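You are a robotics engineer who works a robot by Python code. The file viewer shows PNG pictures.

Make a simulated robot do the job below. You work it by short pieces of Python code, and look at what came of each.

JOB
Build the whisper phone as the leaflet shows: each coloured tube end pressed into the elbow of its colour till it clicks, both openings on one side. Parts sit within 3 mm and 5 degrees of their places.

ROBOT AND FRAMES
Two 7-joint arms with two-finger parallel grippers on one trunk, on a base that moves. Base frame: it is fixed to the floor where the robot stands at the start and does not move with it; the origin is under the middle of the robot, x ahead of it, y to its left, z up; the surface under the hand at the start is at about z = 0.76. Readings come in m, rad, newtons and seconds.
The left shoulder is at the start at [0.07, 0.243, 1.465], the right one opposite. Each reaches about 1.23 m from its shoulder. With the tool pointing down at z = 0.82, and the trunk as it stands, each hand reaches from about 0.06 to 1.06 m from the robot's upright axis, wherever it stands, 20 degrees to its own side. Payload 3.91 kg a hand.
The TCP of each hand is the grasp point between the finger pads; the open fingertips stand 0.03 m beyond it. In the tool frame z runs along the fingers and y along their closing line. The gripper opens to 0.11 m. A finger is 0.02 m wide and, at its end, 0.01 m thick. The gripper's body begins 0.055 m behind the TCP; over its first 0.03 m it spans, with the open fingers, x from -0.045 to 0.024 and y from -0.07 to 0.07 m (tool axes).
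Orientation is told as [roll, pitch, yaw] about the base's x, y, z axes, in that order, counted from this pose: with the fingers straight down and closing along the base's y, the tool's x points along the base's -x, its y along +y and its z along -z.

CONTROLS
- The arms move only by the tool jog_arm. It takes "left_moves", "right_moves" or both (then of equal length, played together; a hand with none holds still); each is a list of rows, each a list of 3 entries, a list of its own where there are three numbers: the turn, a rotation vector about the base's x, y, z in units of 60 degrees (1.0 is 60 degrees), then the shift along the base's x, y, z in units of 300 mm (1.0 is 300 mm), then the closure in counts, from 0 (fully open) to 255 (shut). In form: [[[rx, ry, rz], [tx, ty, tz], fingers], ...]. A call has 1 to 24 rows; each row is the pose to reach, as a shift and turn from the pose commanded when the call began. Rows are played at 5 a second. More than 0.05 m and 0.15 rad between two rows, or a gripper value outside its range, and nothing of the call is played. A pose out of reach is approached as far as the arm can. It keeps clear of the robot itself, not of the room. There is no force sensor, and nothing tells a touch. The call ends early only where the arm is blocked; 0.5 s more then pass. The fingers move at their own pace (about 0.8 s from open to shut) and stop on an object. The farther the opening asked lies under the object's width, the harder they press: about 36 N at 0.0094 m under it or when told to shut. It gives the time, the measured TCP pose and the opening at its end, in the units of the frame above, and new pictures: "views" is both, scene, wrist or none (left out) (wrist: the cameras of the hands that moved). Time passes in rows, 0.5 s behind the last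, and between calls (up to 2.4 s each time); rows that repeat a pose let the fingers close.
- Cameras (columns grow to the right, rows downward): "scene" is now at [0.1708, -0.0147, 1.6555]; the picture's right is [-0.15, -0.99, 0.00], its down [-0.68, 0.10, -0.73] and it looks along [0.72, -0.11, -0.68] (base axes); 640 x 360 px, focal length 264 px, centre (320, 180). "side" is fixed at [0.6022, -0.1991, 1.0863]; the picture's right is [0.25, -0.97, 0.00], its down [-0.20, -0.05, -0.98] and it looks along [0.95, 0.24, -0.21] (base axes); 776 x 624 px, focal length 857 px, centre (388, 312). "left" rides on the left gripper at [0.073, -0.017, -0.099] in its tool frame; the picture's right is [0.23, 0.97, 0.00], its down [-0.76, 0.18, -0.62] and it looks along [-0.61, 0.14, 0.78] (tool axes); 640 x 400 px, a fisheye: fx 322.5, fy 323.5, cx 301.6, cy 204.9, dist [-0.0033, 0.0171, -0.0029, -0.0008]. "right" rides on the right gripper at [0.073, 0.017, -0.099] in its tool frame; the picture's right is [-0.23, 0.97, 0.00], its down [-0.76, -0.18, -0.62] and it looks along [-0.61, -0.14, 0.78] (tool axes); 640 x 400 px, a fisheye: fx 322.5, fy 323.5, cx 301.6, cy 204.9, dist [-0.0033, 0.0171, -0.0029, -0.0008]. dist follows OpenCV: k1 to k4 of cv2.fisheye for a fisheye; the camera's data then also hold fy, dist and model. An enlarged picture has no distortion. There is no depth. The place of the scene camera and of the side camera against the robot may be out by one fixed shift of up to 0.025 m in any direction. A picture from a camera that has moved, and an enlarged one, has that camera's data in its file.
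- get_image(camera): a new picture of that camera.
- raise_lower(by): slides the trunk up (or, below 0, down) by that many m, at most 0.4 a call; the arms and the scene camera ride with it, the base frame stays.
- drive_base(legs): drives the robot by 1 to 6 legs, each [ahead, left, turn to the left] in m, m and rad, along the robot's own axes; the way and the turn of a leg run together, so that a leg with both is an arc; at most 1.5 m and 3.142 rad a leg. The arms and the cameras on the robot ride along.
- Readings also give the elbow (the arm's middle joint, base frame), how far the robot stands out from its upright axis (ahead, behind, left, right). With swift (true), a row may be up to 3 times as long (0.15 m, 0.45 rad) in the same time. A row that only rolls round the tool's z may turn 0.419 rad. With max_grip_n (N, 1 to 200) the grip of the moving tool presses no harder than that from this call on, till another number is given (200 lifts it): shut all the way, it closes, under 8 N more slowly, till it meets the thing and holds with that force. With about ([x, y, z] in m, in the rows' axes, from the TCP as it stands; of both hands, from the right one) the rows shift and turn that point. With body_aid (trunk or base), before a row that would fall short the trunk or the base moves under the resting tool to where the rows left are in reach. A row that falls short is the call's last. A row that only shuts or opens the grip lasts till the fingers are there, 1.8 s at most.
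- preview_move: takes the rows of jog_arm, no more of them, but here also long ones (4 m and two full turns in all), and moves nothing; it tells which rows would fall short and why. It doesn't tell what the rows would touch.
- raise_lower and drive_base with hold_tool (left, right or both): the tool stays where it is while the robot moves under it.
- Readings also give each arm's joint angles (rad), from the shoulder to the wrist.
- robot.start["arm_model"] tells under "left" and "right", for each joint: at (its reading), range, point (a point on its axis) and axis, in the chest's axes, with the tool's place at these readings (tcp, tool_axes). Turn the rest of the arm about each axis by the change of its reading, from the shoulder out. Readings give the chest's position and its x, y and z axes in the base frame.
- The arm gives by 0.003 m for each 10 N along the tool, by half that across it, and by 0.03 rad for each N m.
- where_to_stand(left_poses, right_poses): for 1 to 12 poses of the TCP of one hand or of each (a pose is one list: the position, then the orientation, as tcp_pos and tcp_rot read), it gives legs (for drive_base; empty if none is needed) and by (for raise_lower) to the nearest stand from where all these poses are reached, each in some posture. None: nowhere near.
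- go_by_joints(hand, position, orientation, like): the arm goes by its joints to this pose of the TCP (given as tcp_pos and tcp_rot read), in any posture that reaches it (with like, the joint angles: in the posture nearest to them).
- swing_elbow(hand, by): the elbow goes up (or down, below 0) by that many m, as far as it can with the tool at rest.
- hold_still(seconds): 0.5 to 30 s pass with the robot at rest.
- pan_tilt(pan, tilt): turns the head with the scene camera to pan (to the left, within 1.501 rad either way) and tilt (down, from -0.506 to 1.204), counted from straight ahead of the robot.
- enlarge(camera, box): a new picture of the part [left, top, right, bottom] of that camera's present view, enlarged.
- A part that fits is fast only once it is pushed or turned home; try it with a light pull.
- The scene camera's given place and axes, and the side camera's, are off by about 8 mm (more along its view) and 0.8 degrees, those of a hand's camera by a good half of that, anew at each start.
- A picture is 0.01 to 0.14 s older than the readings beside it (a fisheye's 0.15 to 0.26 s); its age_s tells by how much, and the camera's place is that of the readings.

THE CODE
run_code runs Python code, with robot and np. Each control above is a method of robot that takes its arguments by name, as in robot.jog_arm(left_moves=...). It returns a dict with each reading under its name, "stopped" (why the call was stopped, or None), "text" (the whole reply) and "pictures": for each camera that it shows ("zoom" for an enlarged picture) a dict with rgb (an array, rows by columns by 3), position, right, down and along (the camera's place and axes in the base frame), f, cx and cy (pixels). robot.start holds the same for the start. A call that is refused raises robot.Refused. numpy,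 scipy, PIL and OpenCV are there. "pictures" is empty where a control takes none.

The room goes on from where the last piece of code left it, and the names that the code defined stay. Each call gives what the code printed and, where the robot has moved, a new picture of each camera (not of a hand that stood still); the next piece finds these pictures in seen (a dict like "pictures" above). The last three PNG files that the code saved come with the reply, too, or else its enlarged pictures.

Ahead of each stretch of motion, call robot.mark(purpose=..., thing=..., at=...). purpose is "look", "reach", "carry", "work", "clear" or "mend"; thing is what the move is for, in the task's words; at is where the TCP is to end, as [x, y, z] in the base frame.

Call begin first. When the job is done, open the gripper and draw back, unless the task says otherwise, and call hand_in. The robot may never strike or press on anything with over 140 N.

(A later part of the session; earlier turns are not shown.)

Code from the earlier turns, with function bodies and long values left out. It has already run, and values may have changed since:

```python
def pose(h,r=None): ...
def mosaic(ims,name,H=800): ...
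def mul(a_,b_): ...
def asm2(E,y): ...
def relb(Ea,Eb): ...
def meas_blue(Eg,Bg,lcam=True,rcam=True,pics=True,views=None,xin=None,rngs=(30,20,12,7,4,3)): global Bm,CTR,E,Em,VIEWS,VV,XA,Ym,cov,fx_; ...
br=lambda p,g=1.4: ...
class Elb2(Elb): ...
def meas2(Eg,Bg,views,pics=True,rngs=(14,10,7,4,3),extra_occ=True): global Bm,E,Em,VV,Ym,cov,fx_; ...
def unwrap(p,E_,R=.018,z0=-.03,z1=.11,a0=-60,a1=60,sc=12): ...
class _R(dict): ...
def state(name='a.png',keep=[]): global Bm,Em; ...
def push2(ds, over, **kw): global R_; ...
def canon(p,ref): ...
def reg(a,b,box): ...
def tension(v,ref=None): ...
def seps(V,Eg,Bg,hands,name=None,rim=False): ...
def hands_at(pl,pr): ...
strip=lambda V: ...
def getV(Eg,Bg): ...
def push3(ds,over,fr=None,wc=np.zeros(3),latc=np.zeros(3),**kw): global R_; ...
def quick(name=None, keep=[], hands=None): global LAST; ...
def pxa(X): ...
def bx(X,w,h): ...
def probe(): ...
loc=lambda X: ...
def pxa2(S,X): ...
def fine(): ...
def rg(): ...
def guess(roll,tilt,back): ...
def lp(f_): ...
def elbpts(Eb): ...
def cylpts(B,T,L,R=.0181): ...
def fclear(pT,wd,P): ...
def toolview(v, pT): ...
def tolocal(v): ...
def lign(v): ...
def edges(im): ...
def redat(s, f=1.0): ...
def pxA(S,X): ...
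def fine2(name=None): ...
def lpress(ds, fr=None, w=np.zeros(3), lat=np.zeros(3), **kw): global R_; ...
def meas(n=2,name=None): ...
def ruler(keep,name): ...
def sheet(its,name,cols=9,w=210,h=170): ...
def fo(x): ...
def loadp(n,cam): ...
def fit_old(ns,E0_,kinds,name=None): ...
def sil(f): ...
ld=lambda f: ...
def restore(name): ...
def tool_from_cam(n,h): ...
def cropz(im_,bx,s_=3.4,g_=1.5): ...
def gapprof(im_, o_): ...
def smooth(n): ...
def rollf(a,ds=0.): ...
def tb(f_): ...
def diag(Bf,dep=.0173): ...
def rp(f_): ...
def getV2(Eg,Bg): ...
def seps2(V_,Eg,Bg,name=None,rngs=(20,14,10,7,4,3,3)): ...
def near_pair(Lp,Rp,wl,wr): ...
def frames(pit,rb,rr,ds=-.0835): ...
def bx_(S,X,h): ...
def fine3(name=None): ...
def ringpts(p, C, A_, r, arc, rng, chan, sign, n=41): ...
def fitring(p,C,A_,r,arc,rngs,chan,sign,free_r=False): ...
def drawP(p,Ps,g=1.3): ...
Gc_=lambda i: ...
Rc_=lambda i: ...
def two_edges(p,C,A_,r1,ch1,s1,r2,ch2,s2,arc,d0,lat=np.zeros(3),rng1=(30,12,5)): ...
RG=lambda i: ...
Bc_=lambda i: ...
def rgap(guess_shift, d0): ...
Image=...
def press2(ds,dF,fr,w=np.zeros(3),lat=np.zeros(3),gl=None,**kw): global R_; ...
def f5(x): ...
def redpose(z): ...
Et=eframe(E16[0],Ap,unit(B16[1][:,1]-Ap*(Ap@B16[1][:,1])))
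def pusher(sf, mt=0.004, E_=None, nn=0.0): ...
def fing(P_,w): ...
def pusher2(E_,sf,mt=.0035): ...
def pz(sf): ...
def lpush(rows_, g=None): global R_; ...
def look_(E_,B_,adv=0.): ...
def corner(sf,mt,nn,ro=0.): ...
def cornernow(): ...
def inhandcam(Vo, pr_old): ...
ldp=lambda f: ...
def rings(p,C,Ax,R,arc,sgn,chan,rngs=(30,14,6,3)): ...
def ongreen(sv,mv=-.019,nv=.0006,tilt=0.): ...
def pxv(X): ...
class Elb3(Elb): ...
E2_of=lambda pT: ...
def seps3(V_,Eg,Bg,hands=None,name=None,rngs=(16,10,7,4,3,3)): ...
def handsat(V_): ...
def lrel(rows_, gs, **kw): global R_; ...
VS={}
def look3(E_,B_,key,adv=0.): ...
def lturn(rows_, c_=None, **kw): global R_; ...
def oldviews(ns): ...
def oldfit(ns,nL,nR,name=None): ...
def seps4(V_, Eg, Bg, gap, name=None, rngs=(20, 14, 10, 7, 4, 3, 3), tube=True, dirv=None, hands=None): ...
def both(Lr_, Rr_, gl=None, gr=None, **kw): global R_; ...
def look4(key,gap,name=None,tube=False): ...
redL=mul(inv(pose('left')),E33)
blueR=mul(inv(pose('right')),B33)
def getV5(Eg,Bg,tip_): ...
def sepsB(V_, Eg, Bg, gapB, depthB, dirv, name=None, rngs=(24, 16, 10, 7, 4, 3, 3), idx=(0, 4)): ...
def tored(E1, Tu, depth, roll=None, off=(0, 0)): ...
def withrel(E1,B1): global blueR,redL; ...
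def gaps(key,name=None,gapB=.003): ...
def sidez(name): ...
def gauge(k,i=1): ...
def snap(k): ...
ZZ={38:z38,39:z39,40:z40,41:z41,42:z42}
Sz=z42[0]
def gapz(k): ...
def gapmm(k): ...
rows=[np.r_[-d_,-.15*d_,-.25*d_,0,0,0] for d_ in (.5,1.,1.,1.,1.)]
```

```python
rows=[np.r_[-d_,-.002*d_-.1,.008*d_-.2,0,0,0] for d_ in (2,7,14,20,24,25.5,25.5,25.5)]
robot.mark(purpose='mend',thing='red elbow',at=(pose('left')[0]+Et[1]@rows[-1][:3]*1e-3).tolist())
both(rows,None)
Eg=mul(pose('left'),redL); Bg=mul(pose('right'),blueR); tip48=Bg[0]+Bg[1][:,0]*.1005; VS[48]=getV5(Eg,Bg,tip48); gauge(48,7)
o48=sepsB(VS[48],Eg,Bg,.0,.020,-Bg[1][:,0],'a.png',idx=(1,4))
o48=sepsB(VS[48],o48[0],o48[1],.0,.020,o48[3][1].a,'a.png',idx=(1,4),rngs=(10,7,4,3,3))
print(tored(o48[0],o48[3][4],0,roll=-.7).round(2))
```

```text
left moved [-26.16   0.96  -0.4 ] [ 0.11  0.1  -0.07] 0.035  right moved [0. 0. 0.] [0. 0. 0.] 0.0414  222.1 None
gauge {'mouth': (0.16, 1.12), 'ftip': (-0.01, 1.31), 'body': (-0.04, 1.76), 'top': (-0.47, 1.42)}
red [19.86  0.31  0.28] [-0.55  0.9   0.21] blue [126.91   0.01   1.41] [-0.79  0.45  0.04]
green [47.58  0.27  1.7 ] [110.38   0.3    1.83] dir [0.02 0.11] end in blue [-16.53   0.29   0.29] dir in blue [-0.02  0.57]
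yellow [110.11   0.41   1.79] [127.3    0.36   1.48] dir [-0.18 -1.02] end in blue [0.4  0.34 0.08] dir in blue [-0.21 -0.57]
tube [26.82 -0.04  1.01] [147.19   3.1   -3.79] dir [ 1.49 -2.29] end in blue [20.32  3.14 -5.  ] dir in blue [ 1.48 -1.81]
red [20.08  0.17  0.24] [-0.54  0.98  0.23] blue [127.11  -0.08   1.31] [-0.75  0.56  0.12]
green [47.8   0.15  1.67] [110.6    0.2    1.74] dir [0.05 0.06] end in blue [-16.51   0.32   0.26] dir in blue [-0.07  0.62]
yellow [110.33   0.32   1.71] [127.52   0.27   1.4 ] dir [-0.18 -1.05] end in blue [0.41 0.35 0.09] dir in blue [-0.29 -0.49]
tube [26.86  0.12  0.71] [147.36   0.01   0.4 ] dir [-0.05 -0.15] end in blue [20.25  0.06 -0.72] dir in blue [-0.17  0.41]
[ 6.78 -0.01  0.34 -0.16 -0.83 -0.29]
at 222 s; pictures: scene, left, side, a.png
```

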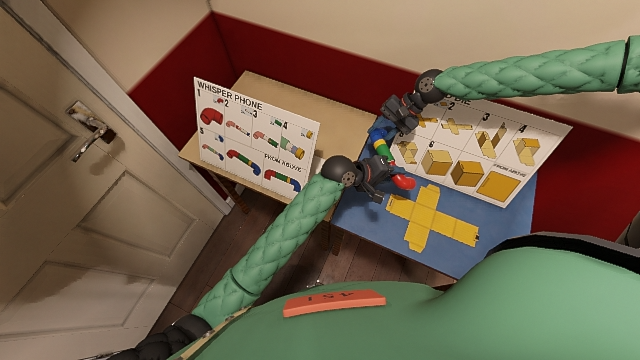

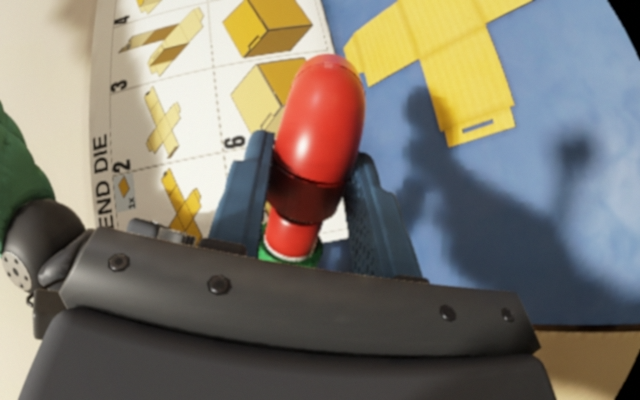

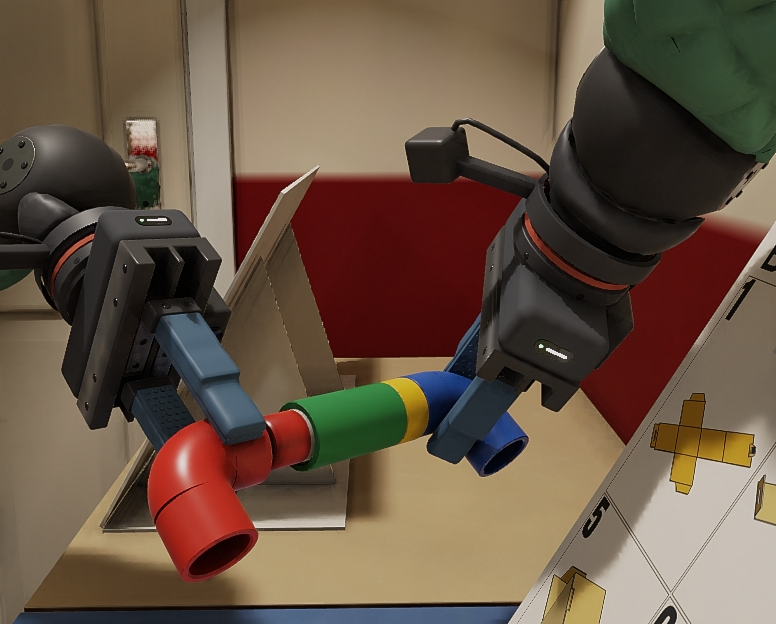

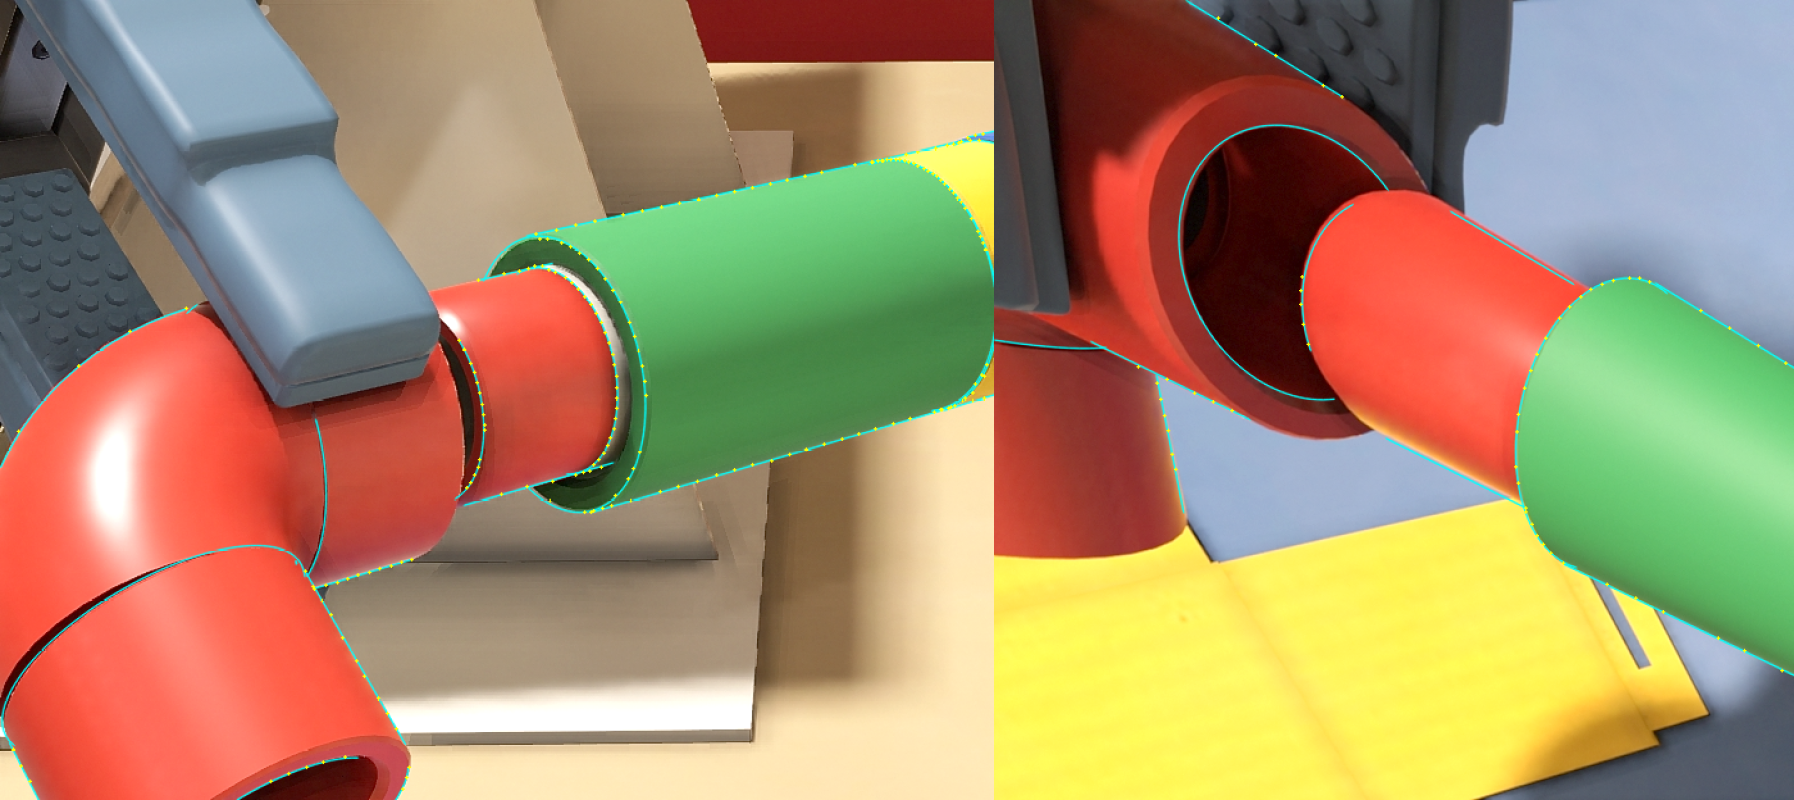

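```python
al=np.array([0,.1,.25,-.15,-.35,-.12])
rows=[al*k_+np.r_[d_,.002*d_,-.004*d_,0,0,0] for d_,k_ in((1.5,.7),(4.5,1),(8,1),(13,1),(18,1),(22,1),(24.5,1),(26,1),(27,1),(27.8,1),(28.5,1),(29.1,1),(29.6,1),(29.6,1),(29.6,1))]
robot.mark(purpose='work',thing='red elbow pressed on till it clicks',at=(pose('left')[0]+Et[1]@rows[-1][:3]*1e-3).tolist())
both(rows,None,max_grip_n=15); snap(49)
for k in(44,45,49): print(k,gapmm(k))
mosaic([br({'rgb':canon(ZZ[k][0],Sz)},1.2)[:,300:700] for k in(44,45,49)],'a.png',624)
```

```text
left moved [29.41  0.3   1.9 ] [-0.46 -0.47  0.05] 0.0353  right moved [ 1.91  1.41 -0.27] [ 0.06  0.42 -0.01] 0.0414  225.2 None
gauge {'mouth': (8.05, -2.2), 'ftip': (8.86, -1.65), 'body': (6.93, 0.15), 'top': (7.72, -1.0)}
44 [(530, 24), (530, 24), (529, 24), (528, 25), (528, 23)]
45 [(543, 21), (542, 22), (542, 12), (541, 12), (540, 12)]
49 [(553, 12), (553, 12), (552, 12), (552, 12), (551, 12)]
at 225 s; pictures: scene, left, side, b.png, a.png
```

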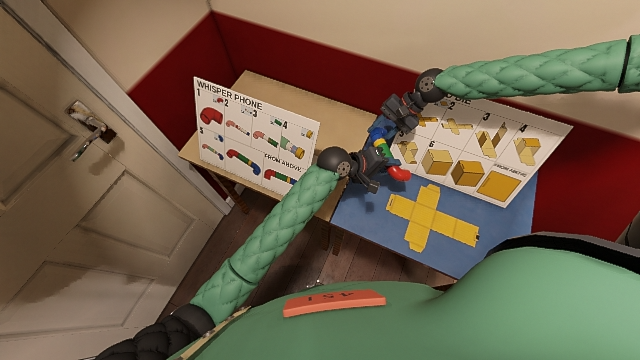

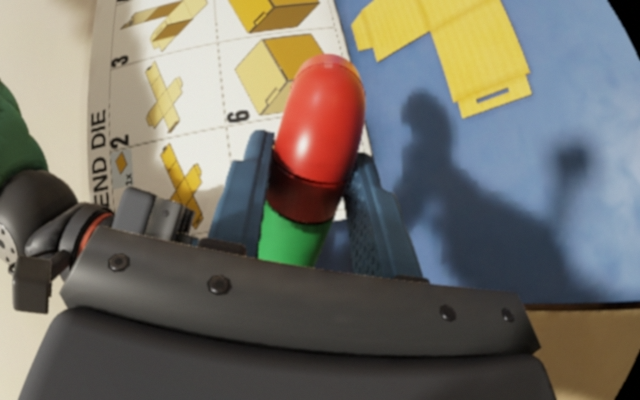

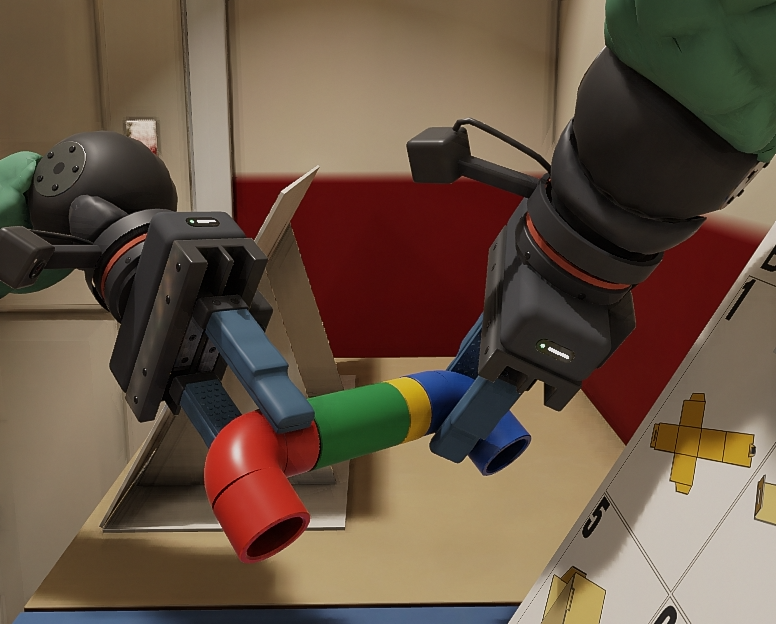

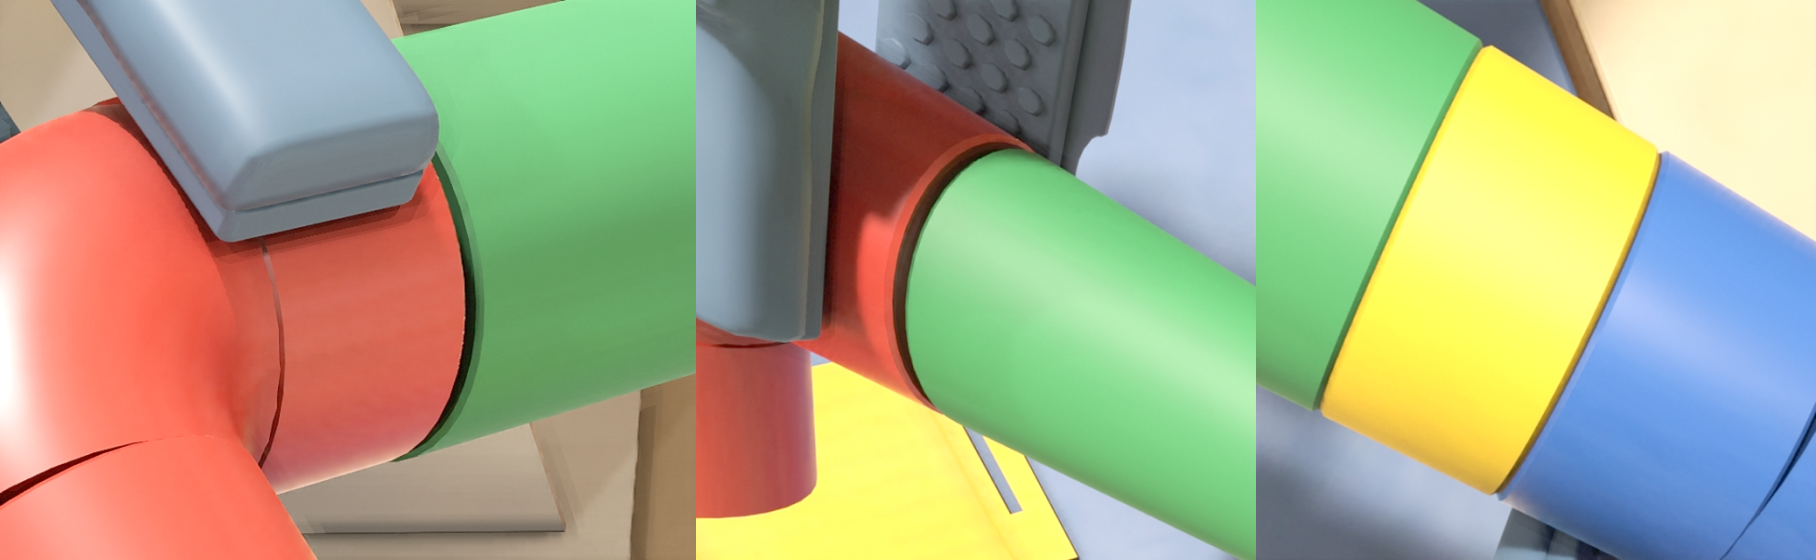

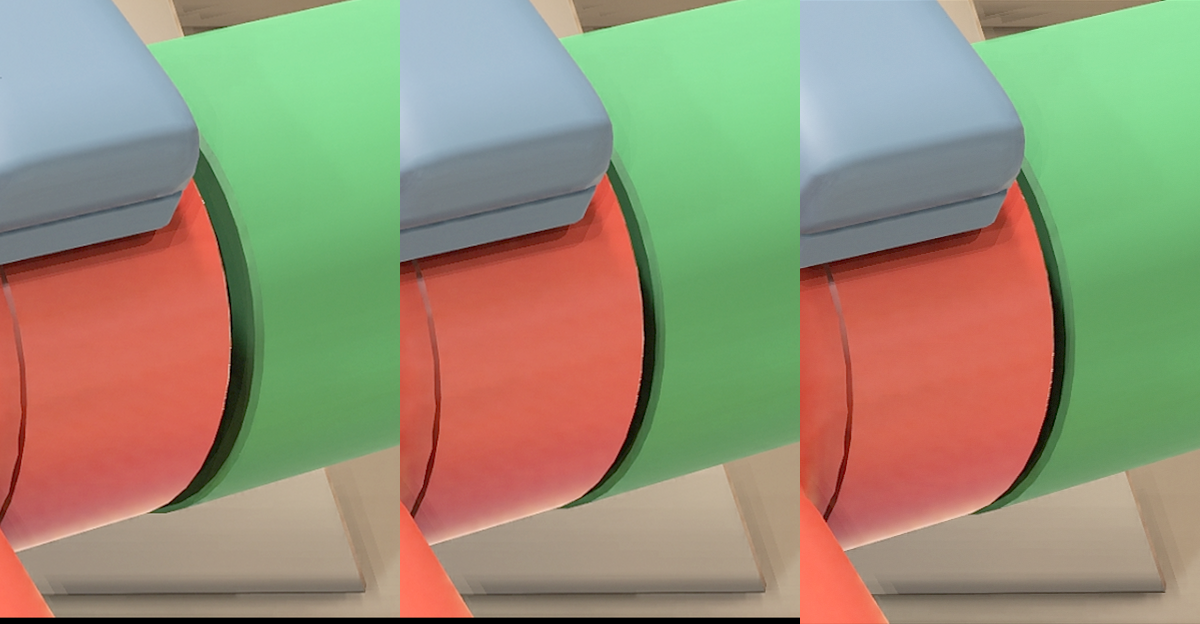

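```python
rows=[np.r_[-d_,0,0,0,0,0] for d_ in (1,2,3,3.9,4.7,5.3,5.7,5.7,5.7)]
robot.mark(purpose='work',thing='light pull on the red elbow',at=(pose('left')[0]+Et[1]@rows[-1][:3]*1e-3).tolist())
both(rows,None); snap(50)
for k in(47,49,50): print(k,gapmm(k))
mosaic([br({'rgb':canon(ZZ[k][0],Sz)},1.2)[:,300:700] for k in(47,49,50)],'a.png',624)
```

```text
left moved [-5.24 -0.82 -0.83] [ 0.05 -0.01 -0.21] 0.0353  right moved [-2.36 -1.83  0.23] [ 0.02 -0.38  0.08] 0.0414  227.1 None
gauge {'mouth': (-0.42, 0.72), 'ftip': (-0.34, 1.15), 'body': (-0.76, 1.82), 'top': (-0.77, 1.19)}
47 [(525, 19), (525, 19), (525, 18), (524, 19), (523, 18)]
49 [(553, 12), (553, 12), (552, 12), (552, 12), (551, 12)]
50 [(504, 18), (505, 17), (505, 16), (504, 16), (503, 49)]
at 227 s; pictures: scene, left, side, b.png, a.png
```

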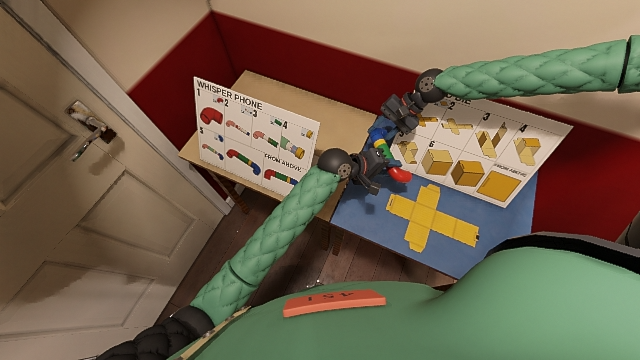

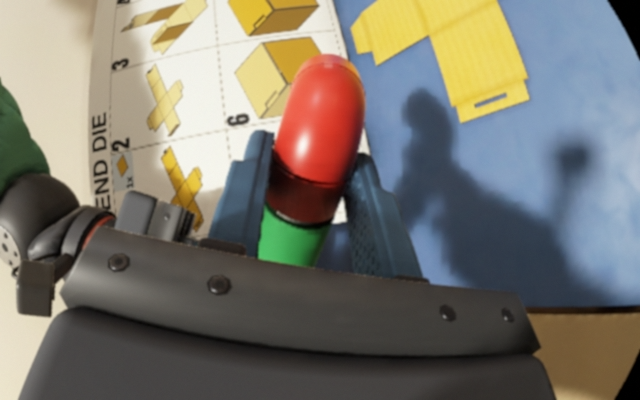

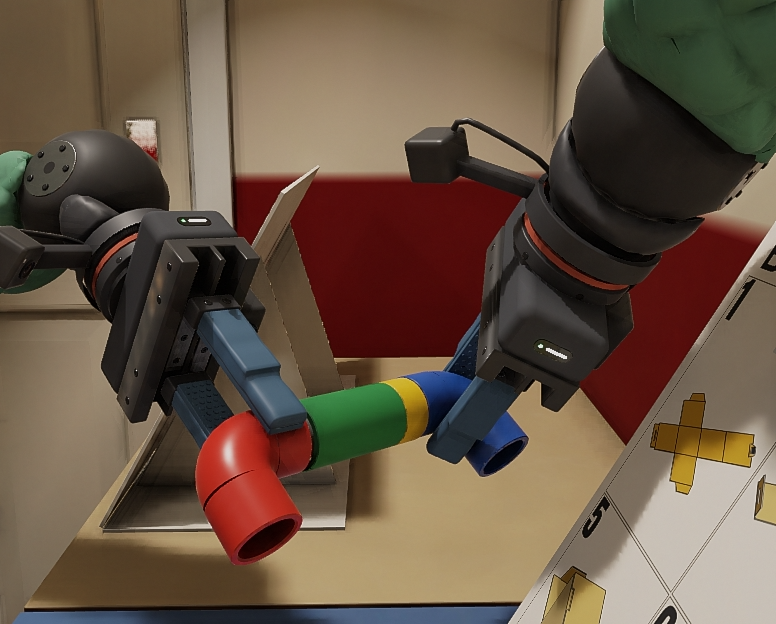

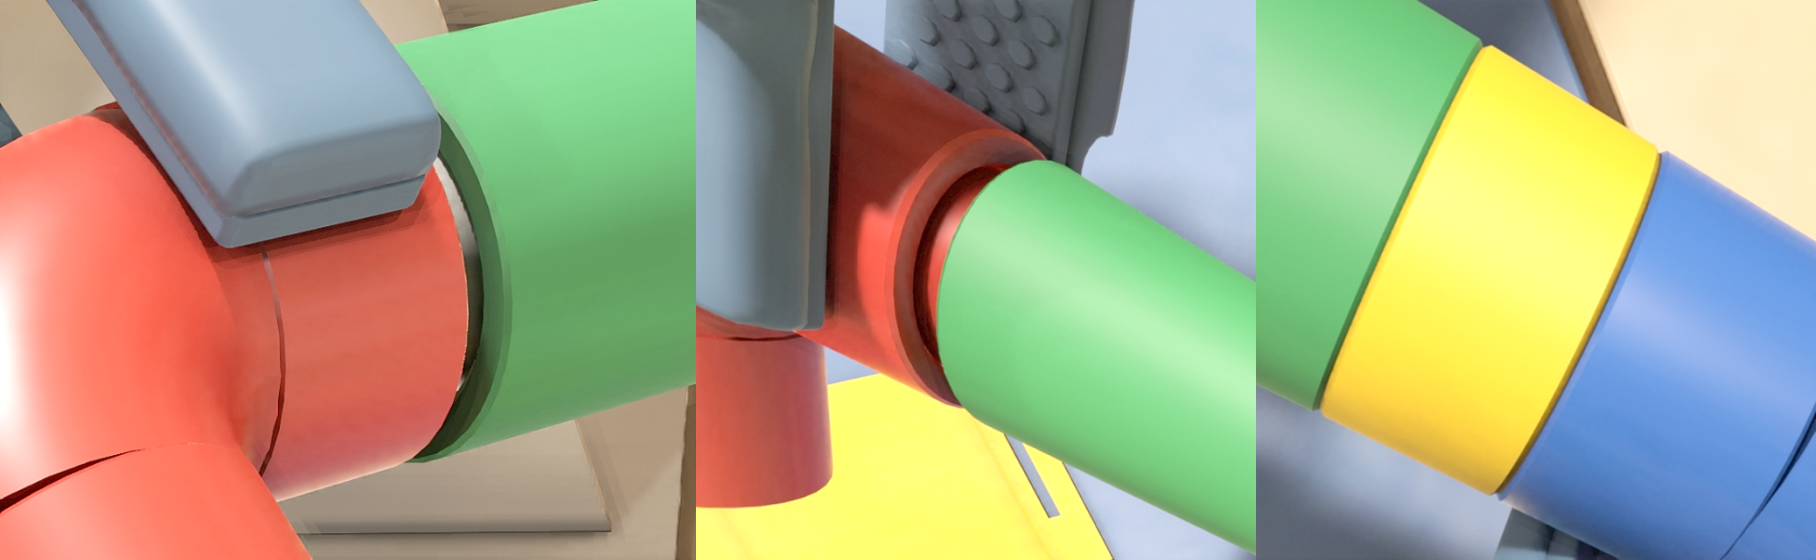

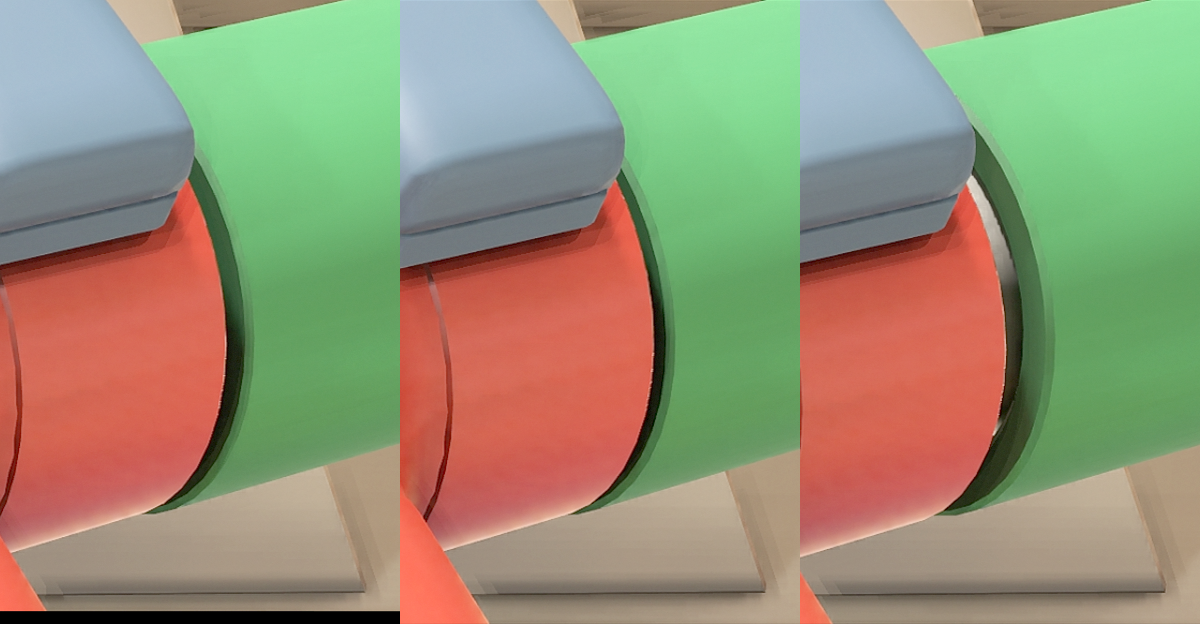

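```python
Sr=ZZ[49][2]
ims={k:canon(ZZ[k][2],Sr) for k in(41,45,46,47,49,44)}
Image.fromarray(np.vstack([np.hstack([br({'rgb':ims[k]},1.3)[100:520,150:600] for k in ks]) for ks in((41,45,46),(47,49,44))])).save('a.png')
print(Sr['rgb'].shape)
```

```text
(640, 640, 3)
at 227 s; pictures: a.png
```

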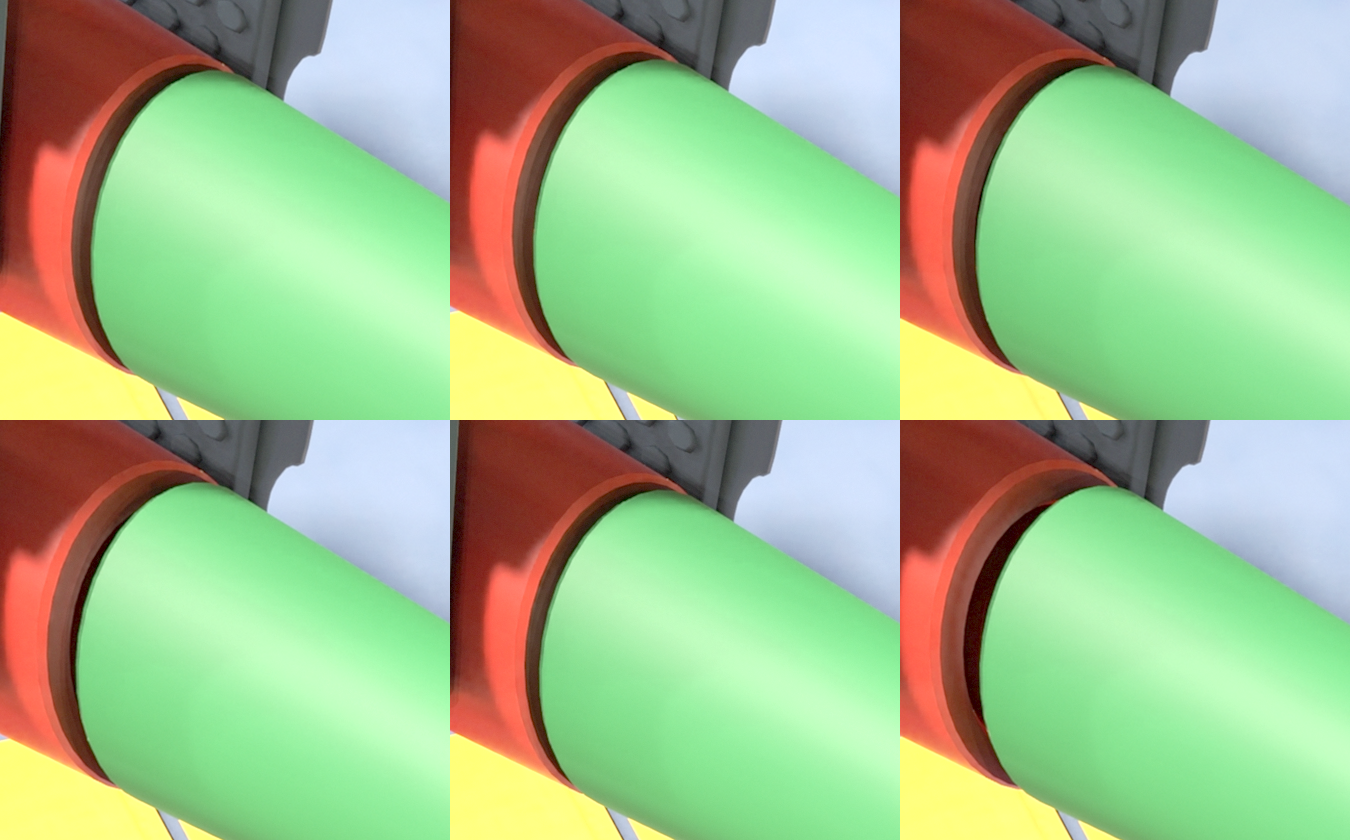

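```python
rows=[np.r_[d_,.002*d_,-.004*d_,0,0,0] for d_ in (-3,-9,-15,-19.5,-21,-21,-19,-16,-11,-6,-2.5,0,1.2,1.8,2.1,2.1,2.1)]
robot.mark(purpose='mend',thing='red elbow',at=(pose('left')[0]+Et[1]@rows[-1][:3]*1e-3).tolist())
both(rows,None); snap(51)
for k in(43,44,51): print(k,gapmm(k))
mosaic([br({'rgb':canon(ZZ[k][0],Sz)},1.2)[:,300:700] for k in(43,44,51)],'a.png',624)
```

```text
left moved [ 1.29 -0.61 -0.25] [ 0.01 -0.07  0.19] 0.0353  right moved [ 0.27 -0.07 -0.21] [ 0.11 -0.03  0.05] 0.0414  230.6 None
gauge {'mouth': (1.08, 0.07), 'ftip': (1.0, 0.15), 'body': (0.87, 0.15), 'top': (0.78, 0.39)}
43 [(523, 36), (523, 36), (522, 27), (521, 27), (520, 27)]
44 [(530, 24), (530, 24), (529, 24), (528, 25), (528, 23)]
51 [(522, 35), (522, 35), (521, 26), (520, 26), (519, 25)]
at 231 s; pictures: scene, side, b.png, a.png
```

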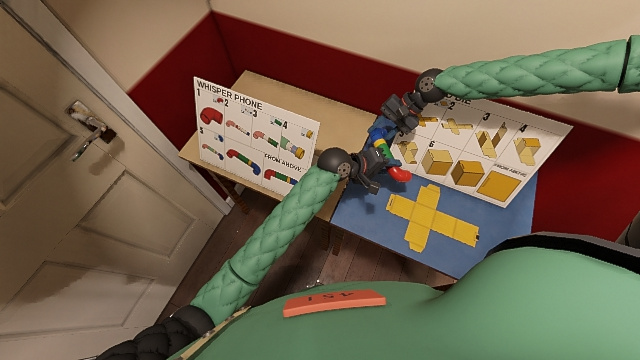

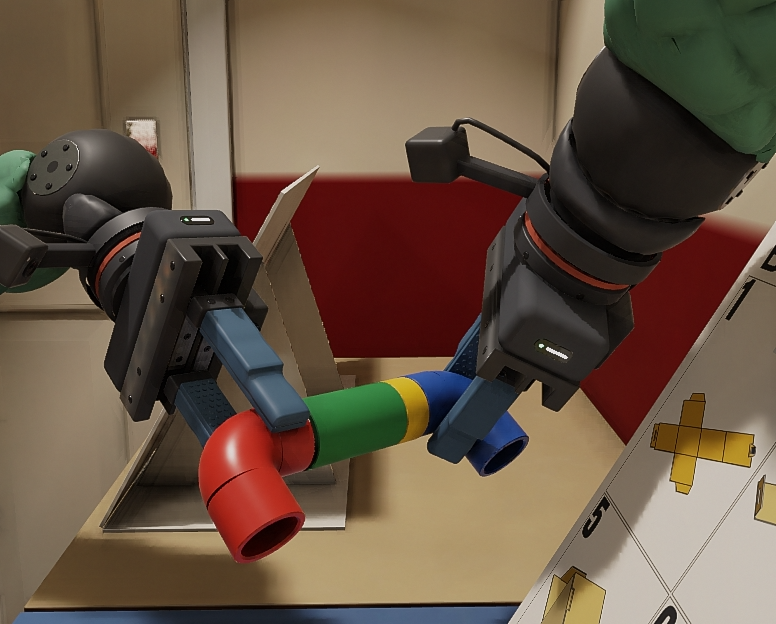

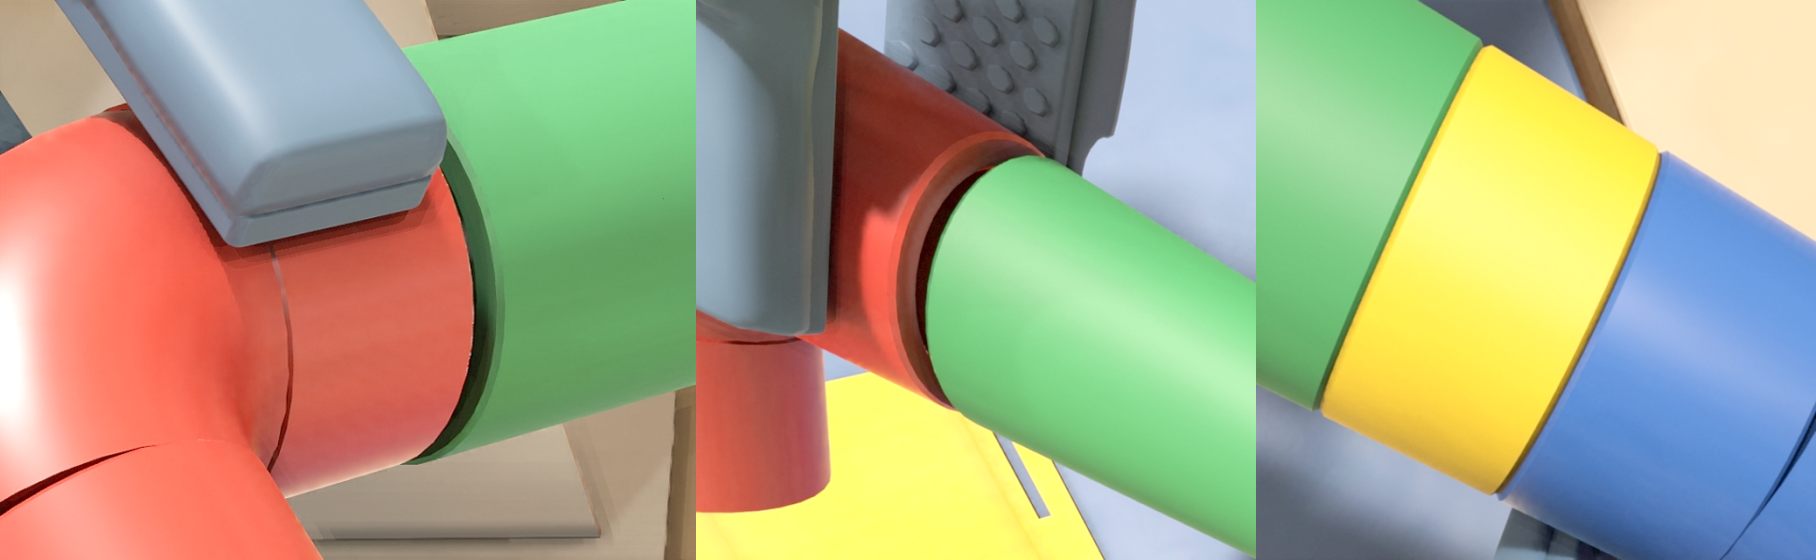

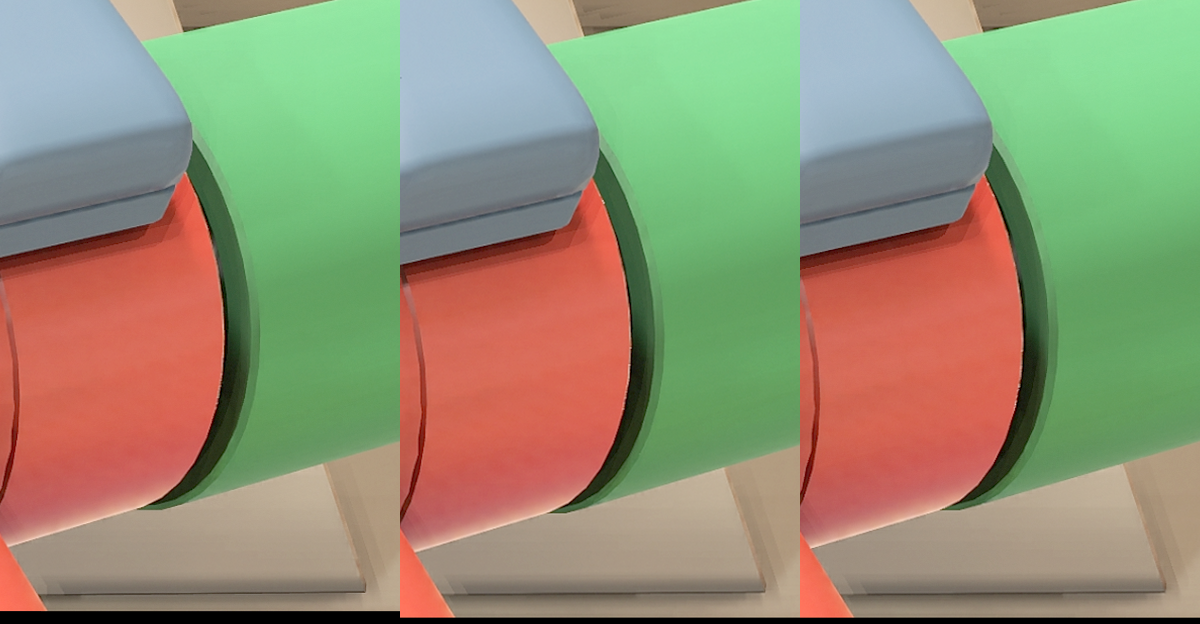

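```python
rows=[np.r_[d_,0,.05*d_,0,0,0] for d_ in (.6,1.2,1.8,2.3,2.3,2.3)]
robot.mark(purpose='work',thing='red elbow pressed on till it clicks',at=(pose('left')[0]+Et[1]@rows[-1][:3]*1e-3).tolist())
both(rows,None); snap(52)
for k in(44,45,52): print(k,gapmm(k))
mosaic([br({'rgb':canon(ZZ[k][0],Sz)},1.2)[:,300:700] for k in(44,45,52)],'a.png',624)
```

```text
left moved [ 2.33  1.13 -0.59] [0. 0. 0.] 0.0353  right moved [0.23 1.03 0.6 ] [-0.11  0.19 -0.1 ] 0.0414  231.9 None
gauge {'mouth': (4.98, -0.85), 'ftip': (4.83, 0.15), 'body': (3.96, 1.38), 'top': (4.11, 0.57)}
44 [(530, 24), (530, 24), (529, 24), (528, 25), (528, 23)]
45 [(543, 21), (542, 22), (542, 12), (541, 12), (540, 12)]
52 [(547, 19), (547, 19), (546, 20), (545, 20), (545, 19)]
at 232 s; pictures: scene, side, b.png, a.png
```

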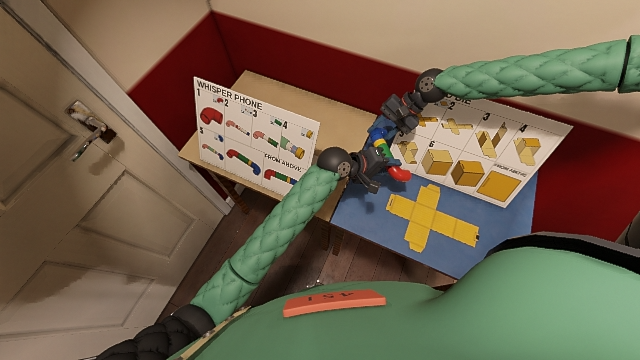

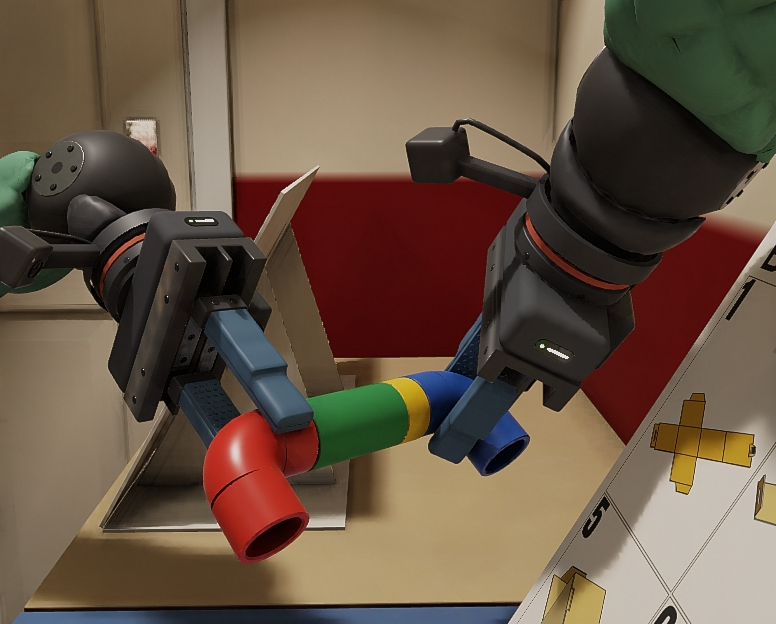

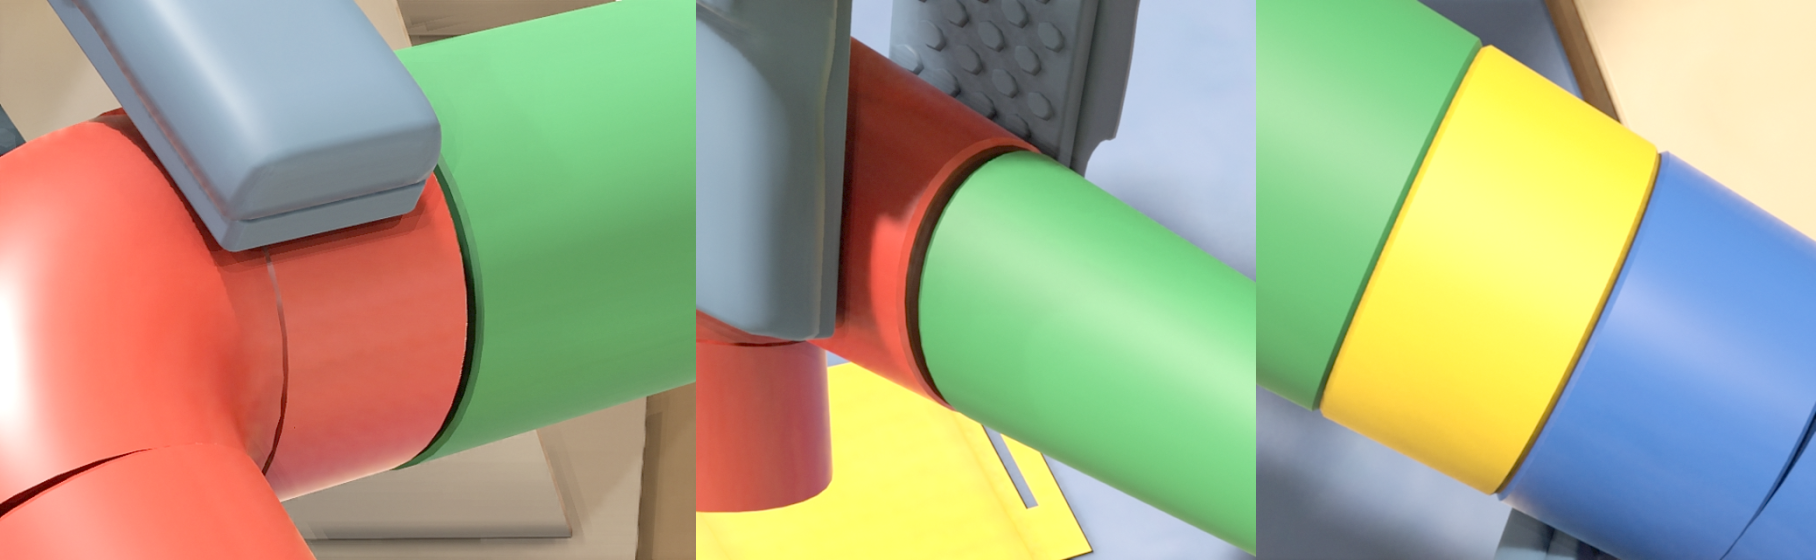

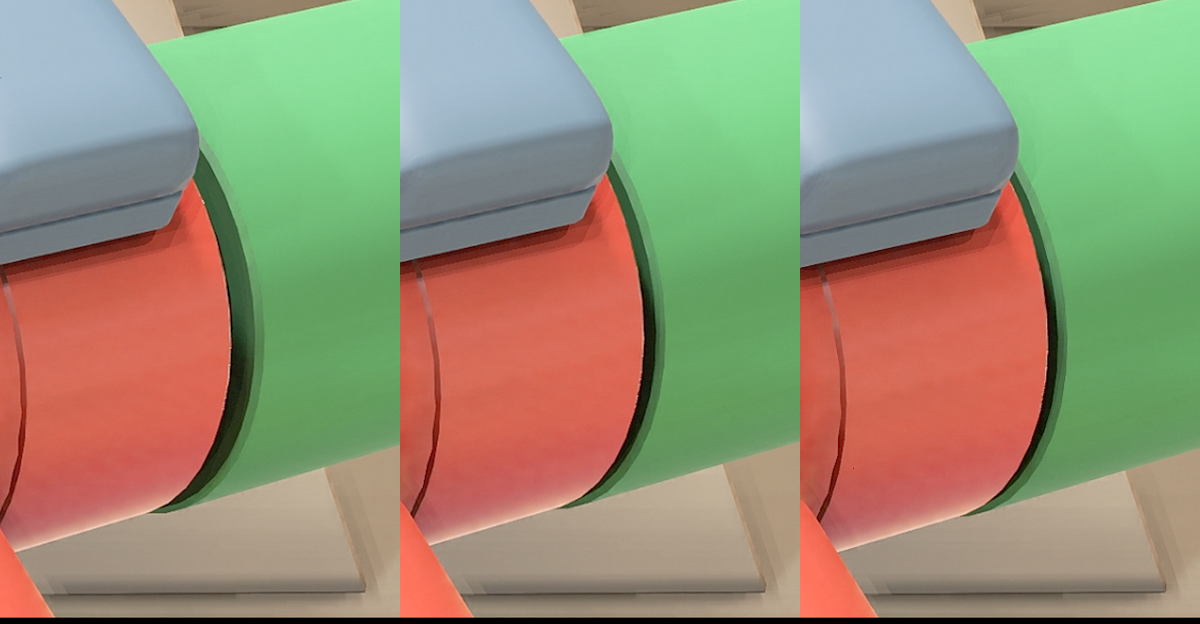

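```python
rows=[np.r_[-d_,0,-.05*d_,0,0,0] for d_ in (.6,1.2,1.8,2.2,2.2,2.2)]
robot.mark(purpose='work',thing='light pull on the red elbow',at=(pose('left')[0]+Et[1]@rows[-1][:3]*1e-3).tolist())
both(rows,None); snap(53)
for k in(46,52,53): print(k,gapmm(k))
mosaic([br({'rgb':canon(ZZ[k][0],Sz)},1.2)[:,300:700] for k in(46,52,53)],'a.png',624)
```

```text
left moved [-0.83 -0.3  -0.85] [-0.01  0.04 -0.24] 0.0353  right moved [ 0.2  -0.84 -1.26] [ 0.06 -0.3   0.12] 0.0414  233.2 None
gauge {'mouth': (-0.11, 0.99), 'ftip': (-0.4, 1.47), 'body': (-0.33, 1.65), 'top': (-0.29, 1.77)}
46 [(535, 22), (536, 21), (536, 21), (535, 21), (534, 21)]
52 [(547, 19), (547, 19), (546, 20), (545, 20), (545, 19)]
53 [(535, 19), (535, 19), (534, 19), (534, 19), (533, 19)]
at 233 s; pictures: scene, side, b.png, a.png
```

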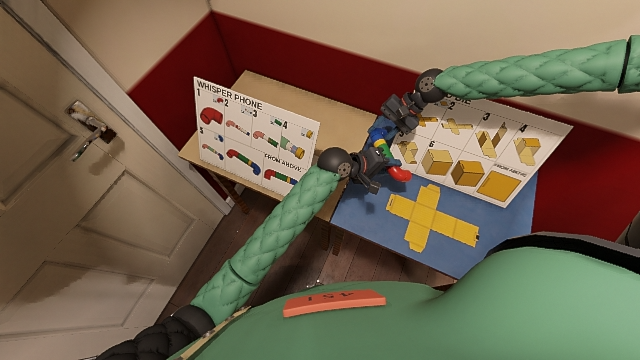

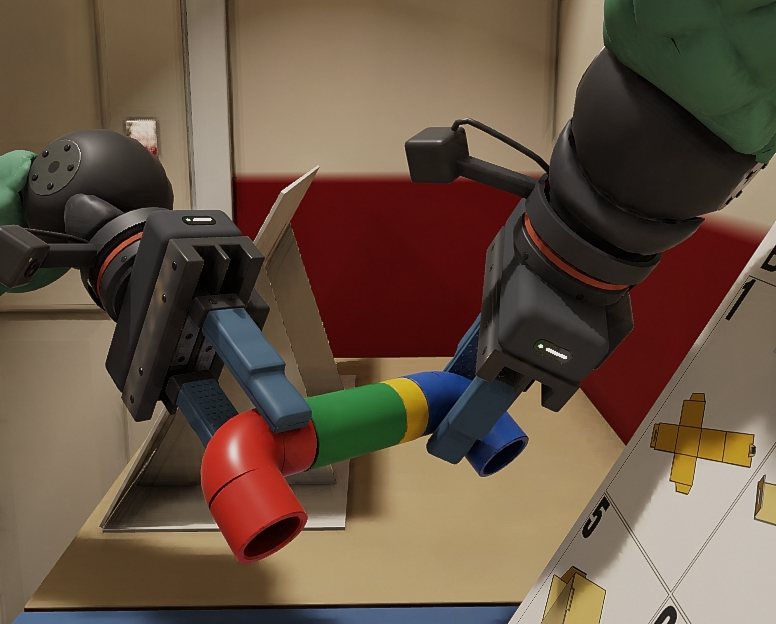

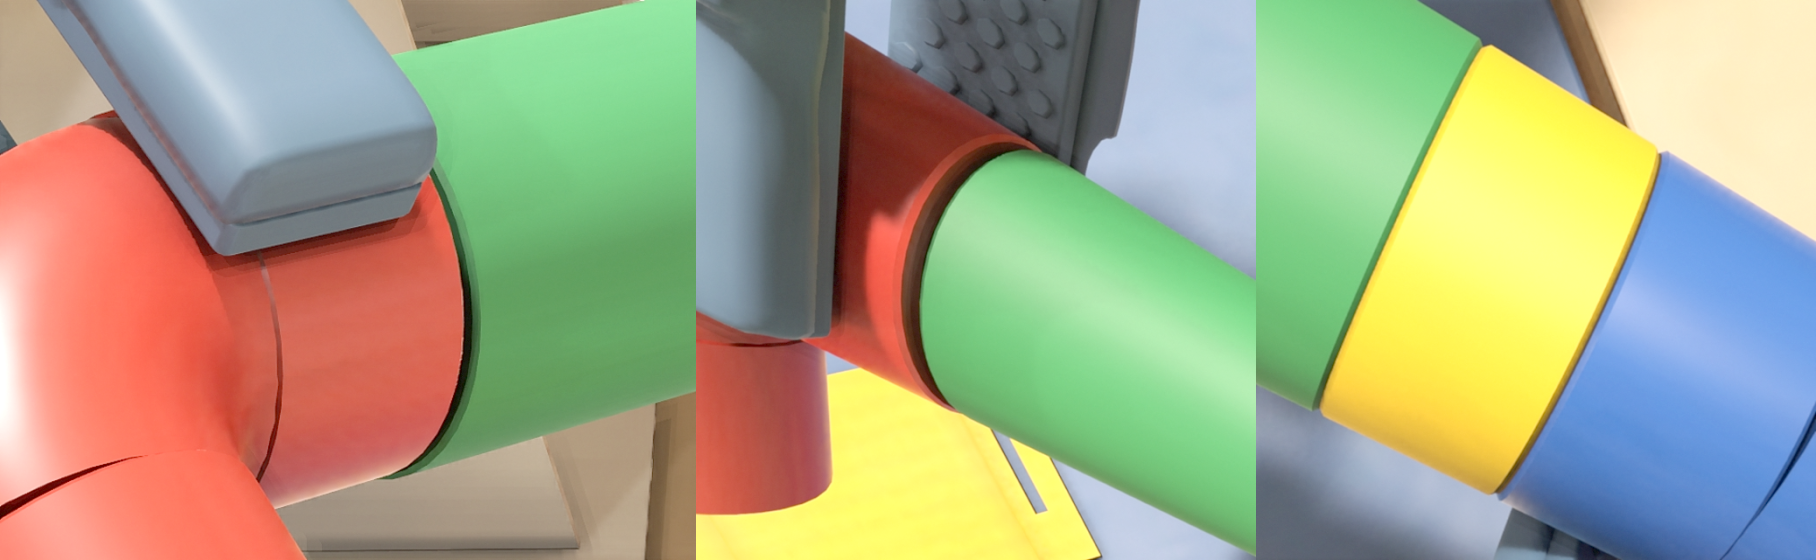

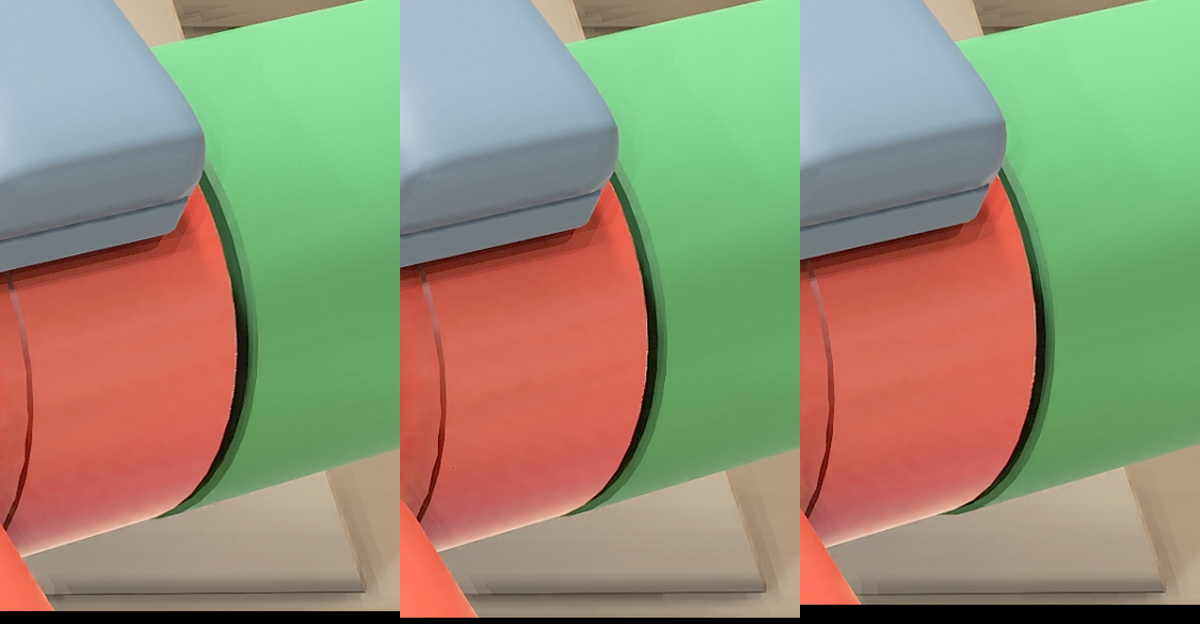

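```python
rows=[np.r_[-d_,0,0,0,0,0] for d_ in (.4,.8,.8,.8,.8)]
both(rows,None); snap(54)
for k in(47,53,54): print(k,gapmm(k))
mosaic([br({'rgb':canon(ZZ[k][0],Sz)},1.2)[:,300:700] for k in(47,53,54)],'a.png',624)
```

```text
left moved [-1.39  0.3   1.47] [-0.06 -0.03 -0.05] 0.0353  right moved [ 0.22 -0.02  0.  ] [-0.15  0.15 -0.1 ] 0.0414  234.3 None
gauge {'mouth': (0.39, 1.17), 'ftip': (0.42, 1.27), 'body': (-0.13, 1.95), 'top': (0.39, 1.51)}
47 [(525, 19), (525, 19), (525, 18), (524, 19), (523, 18)]
53 [(535, 19), (535, 19), (534, 19), (534, 19), (533, 19)]
54 [(518, 36), (518, 35), (517, 36), (517, 26), (516, 26)]
at 234 s; pictures: scene, side, b.png, a.png
```

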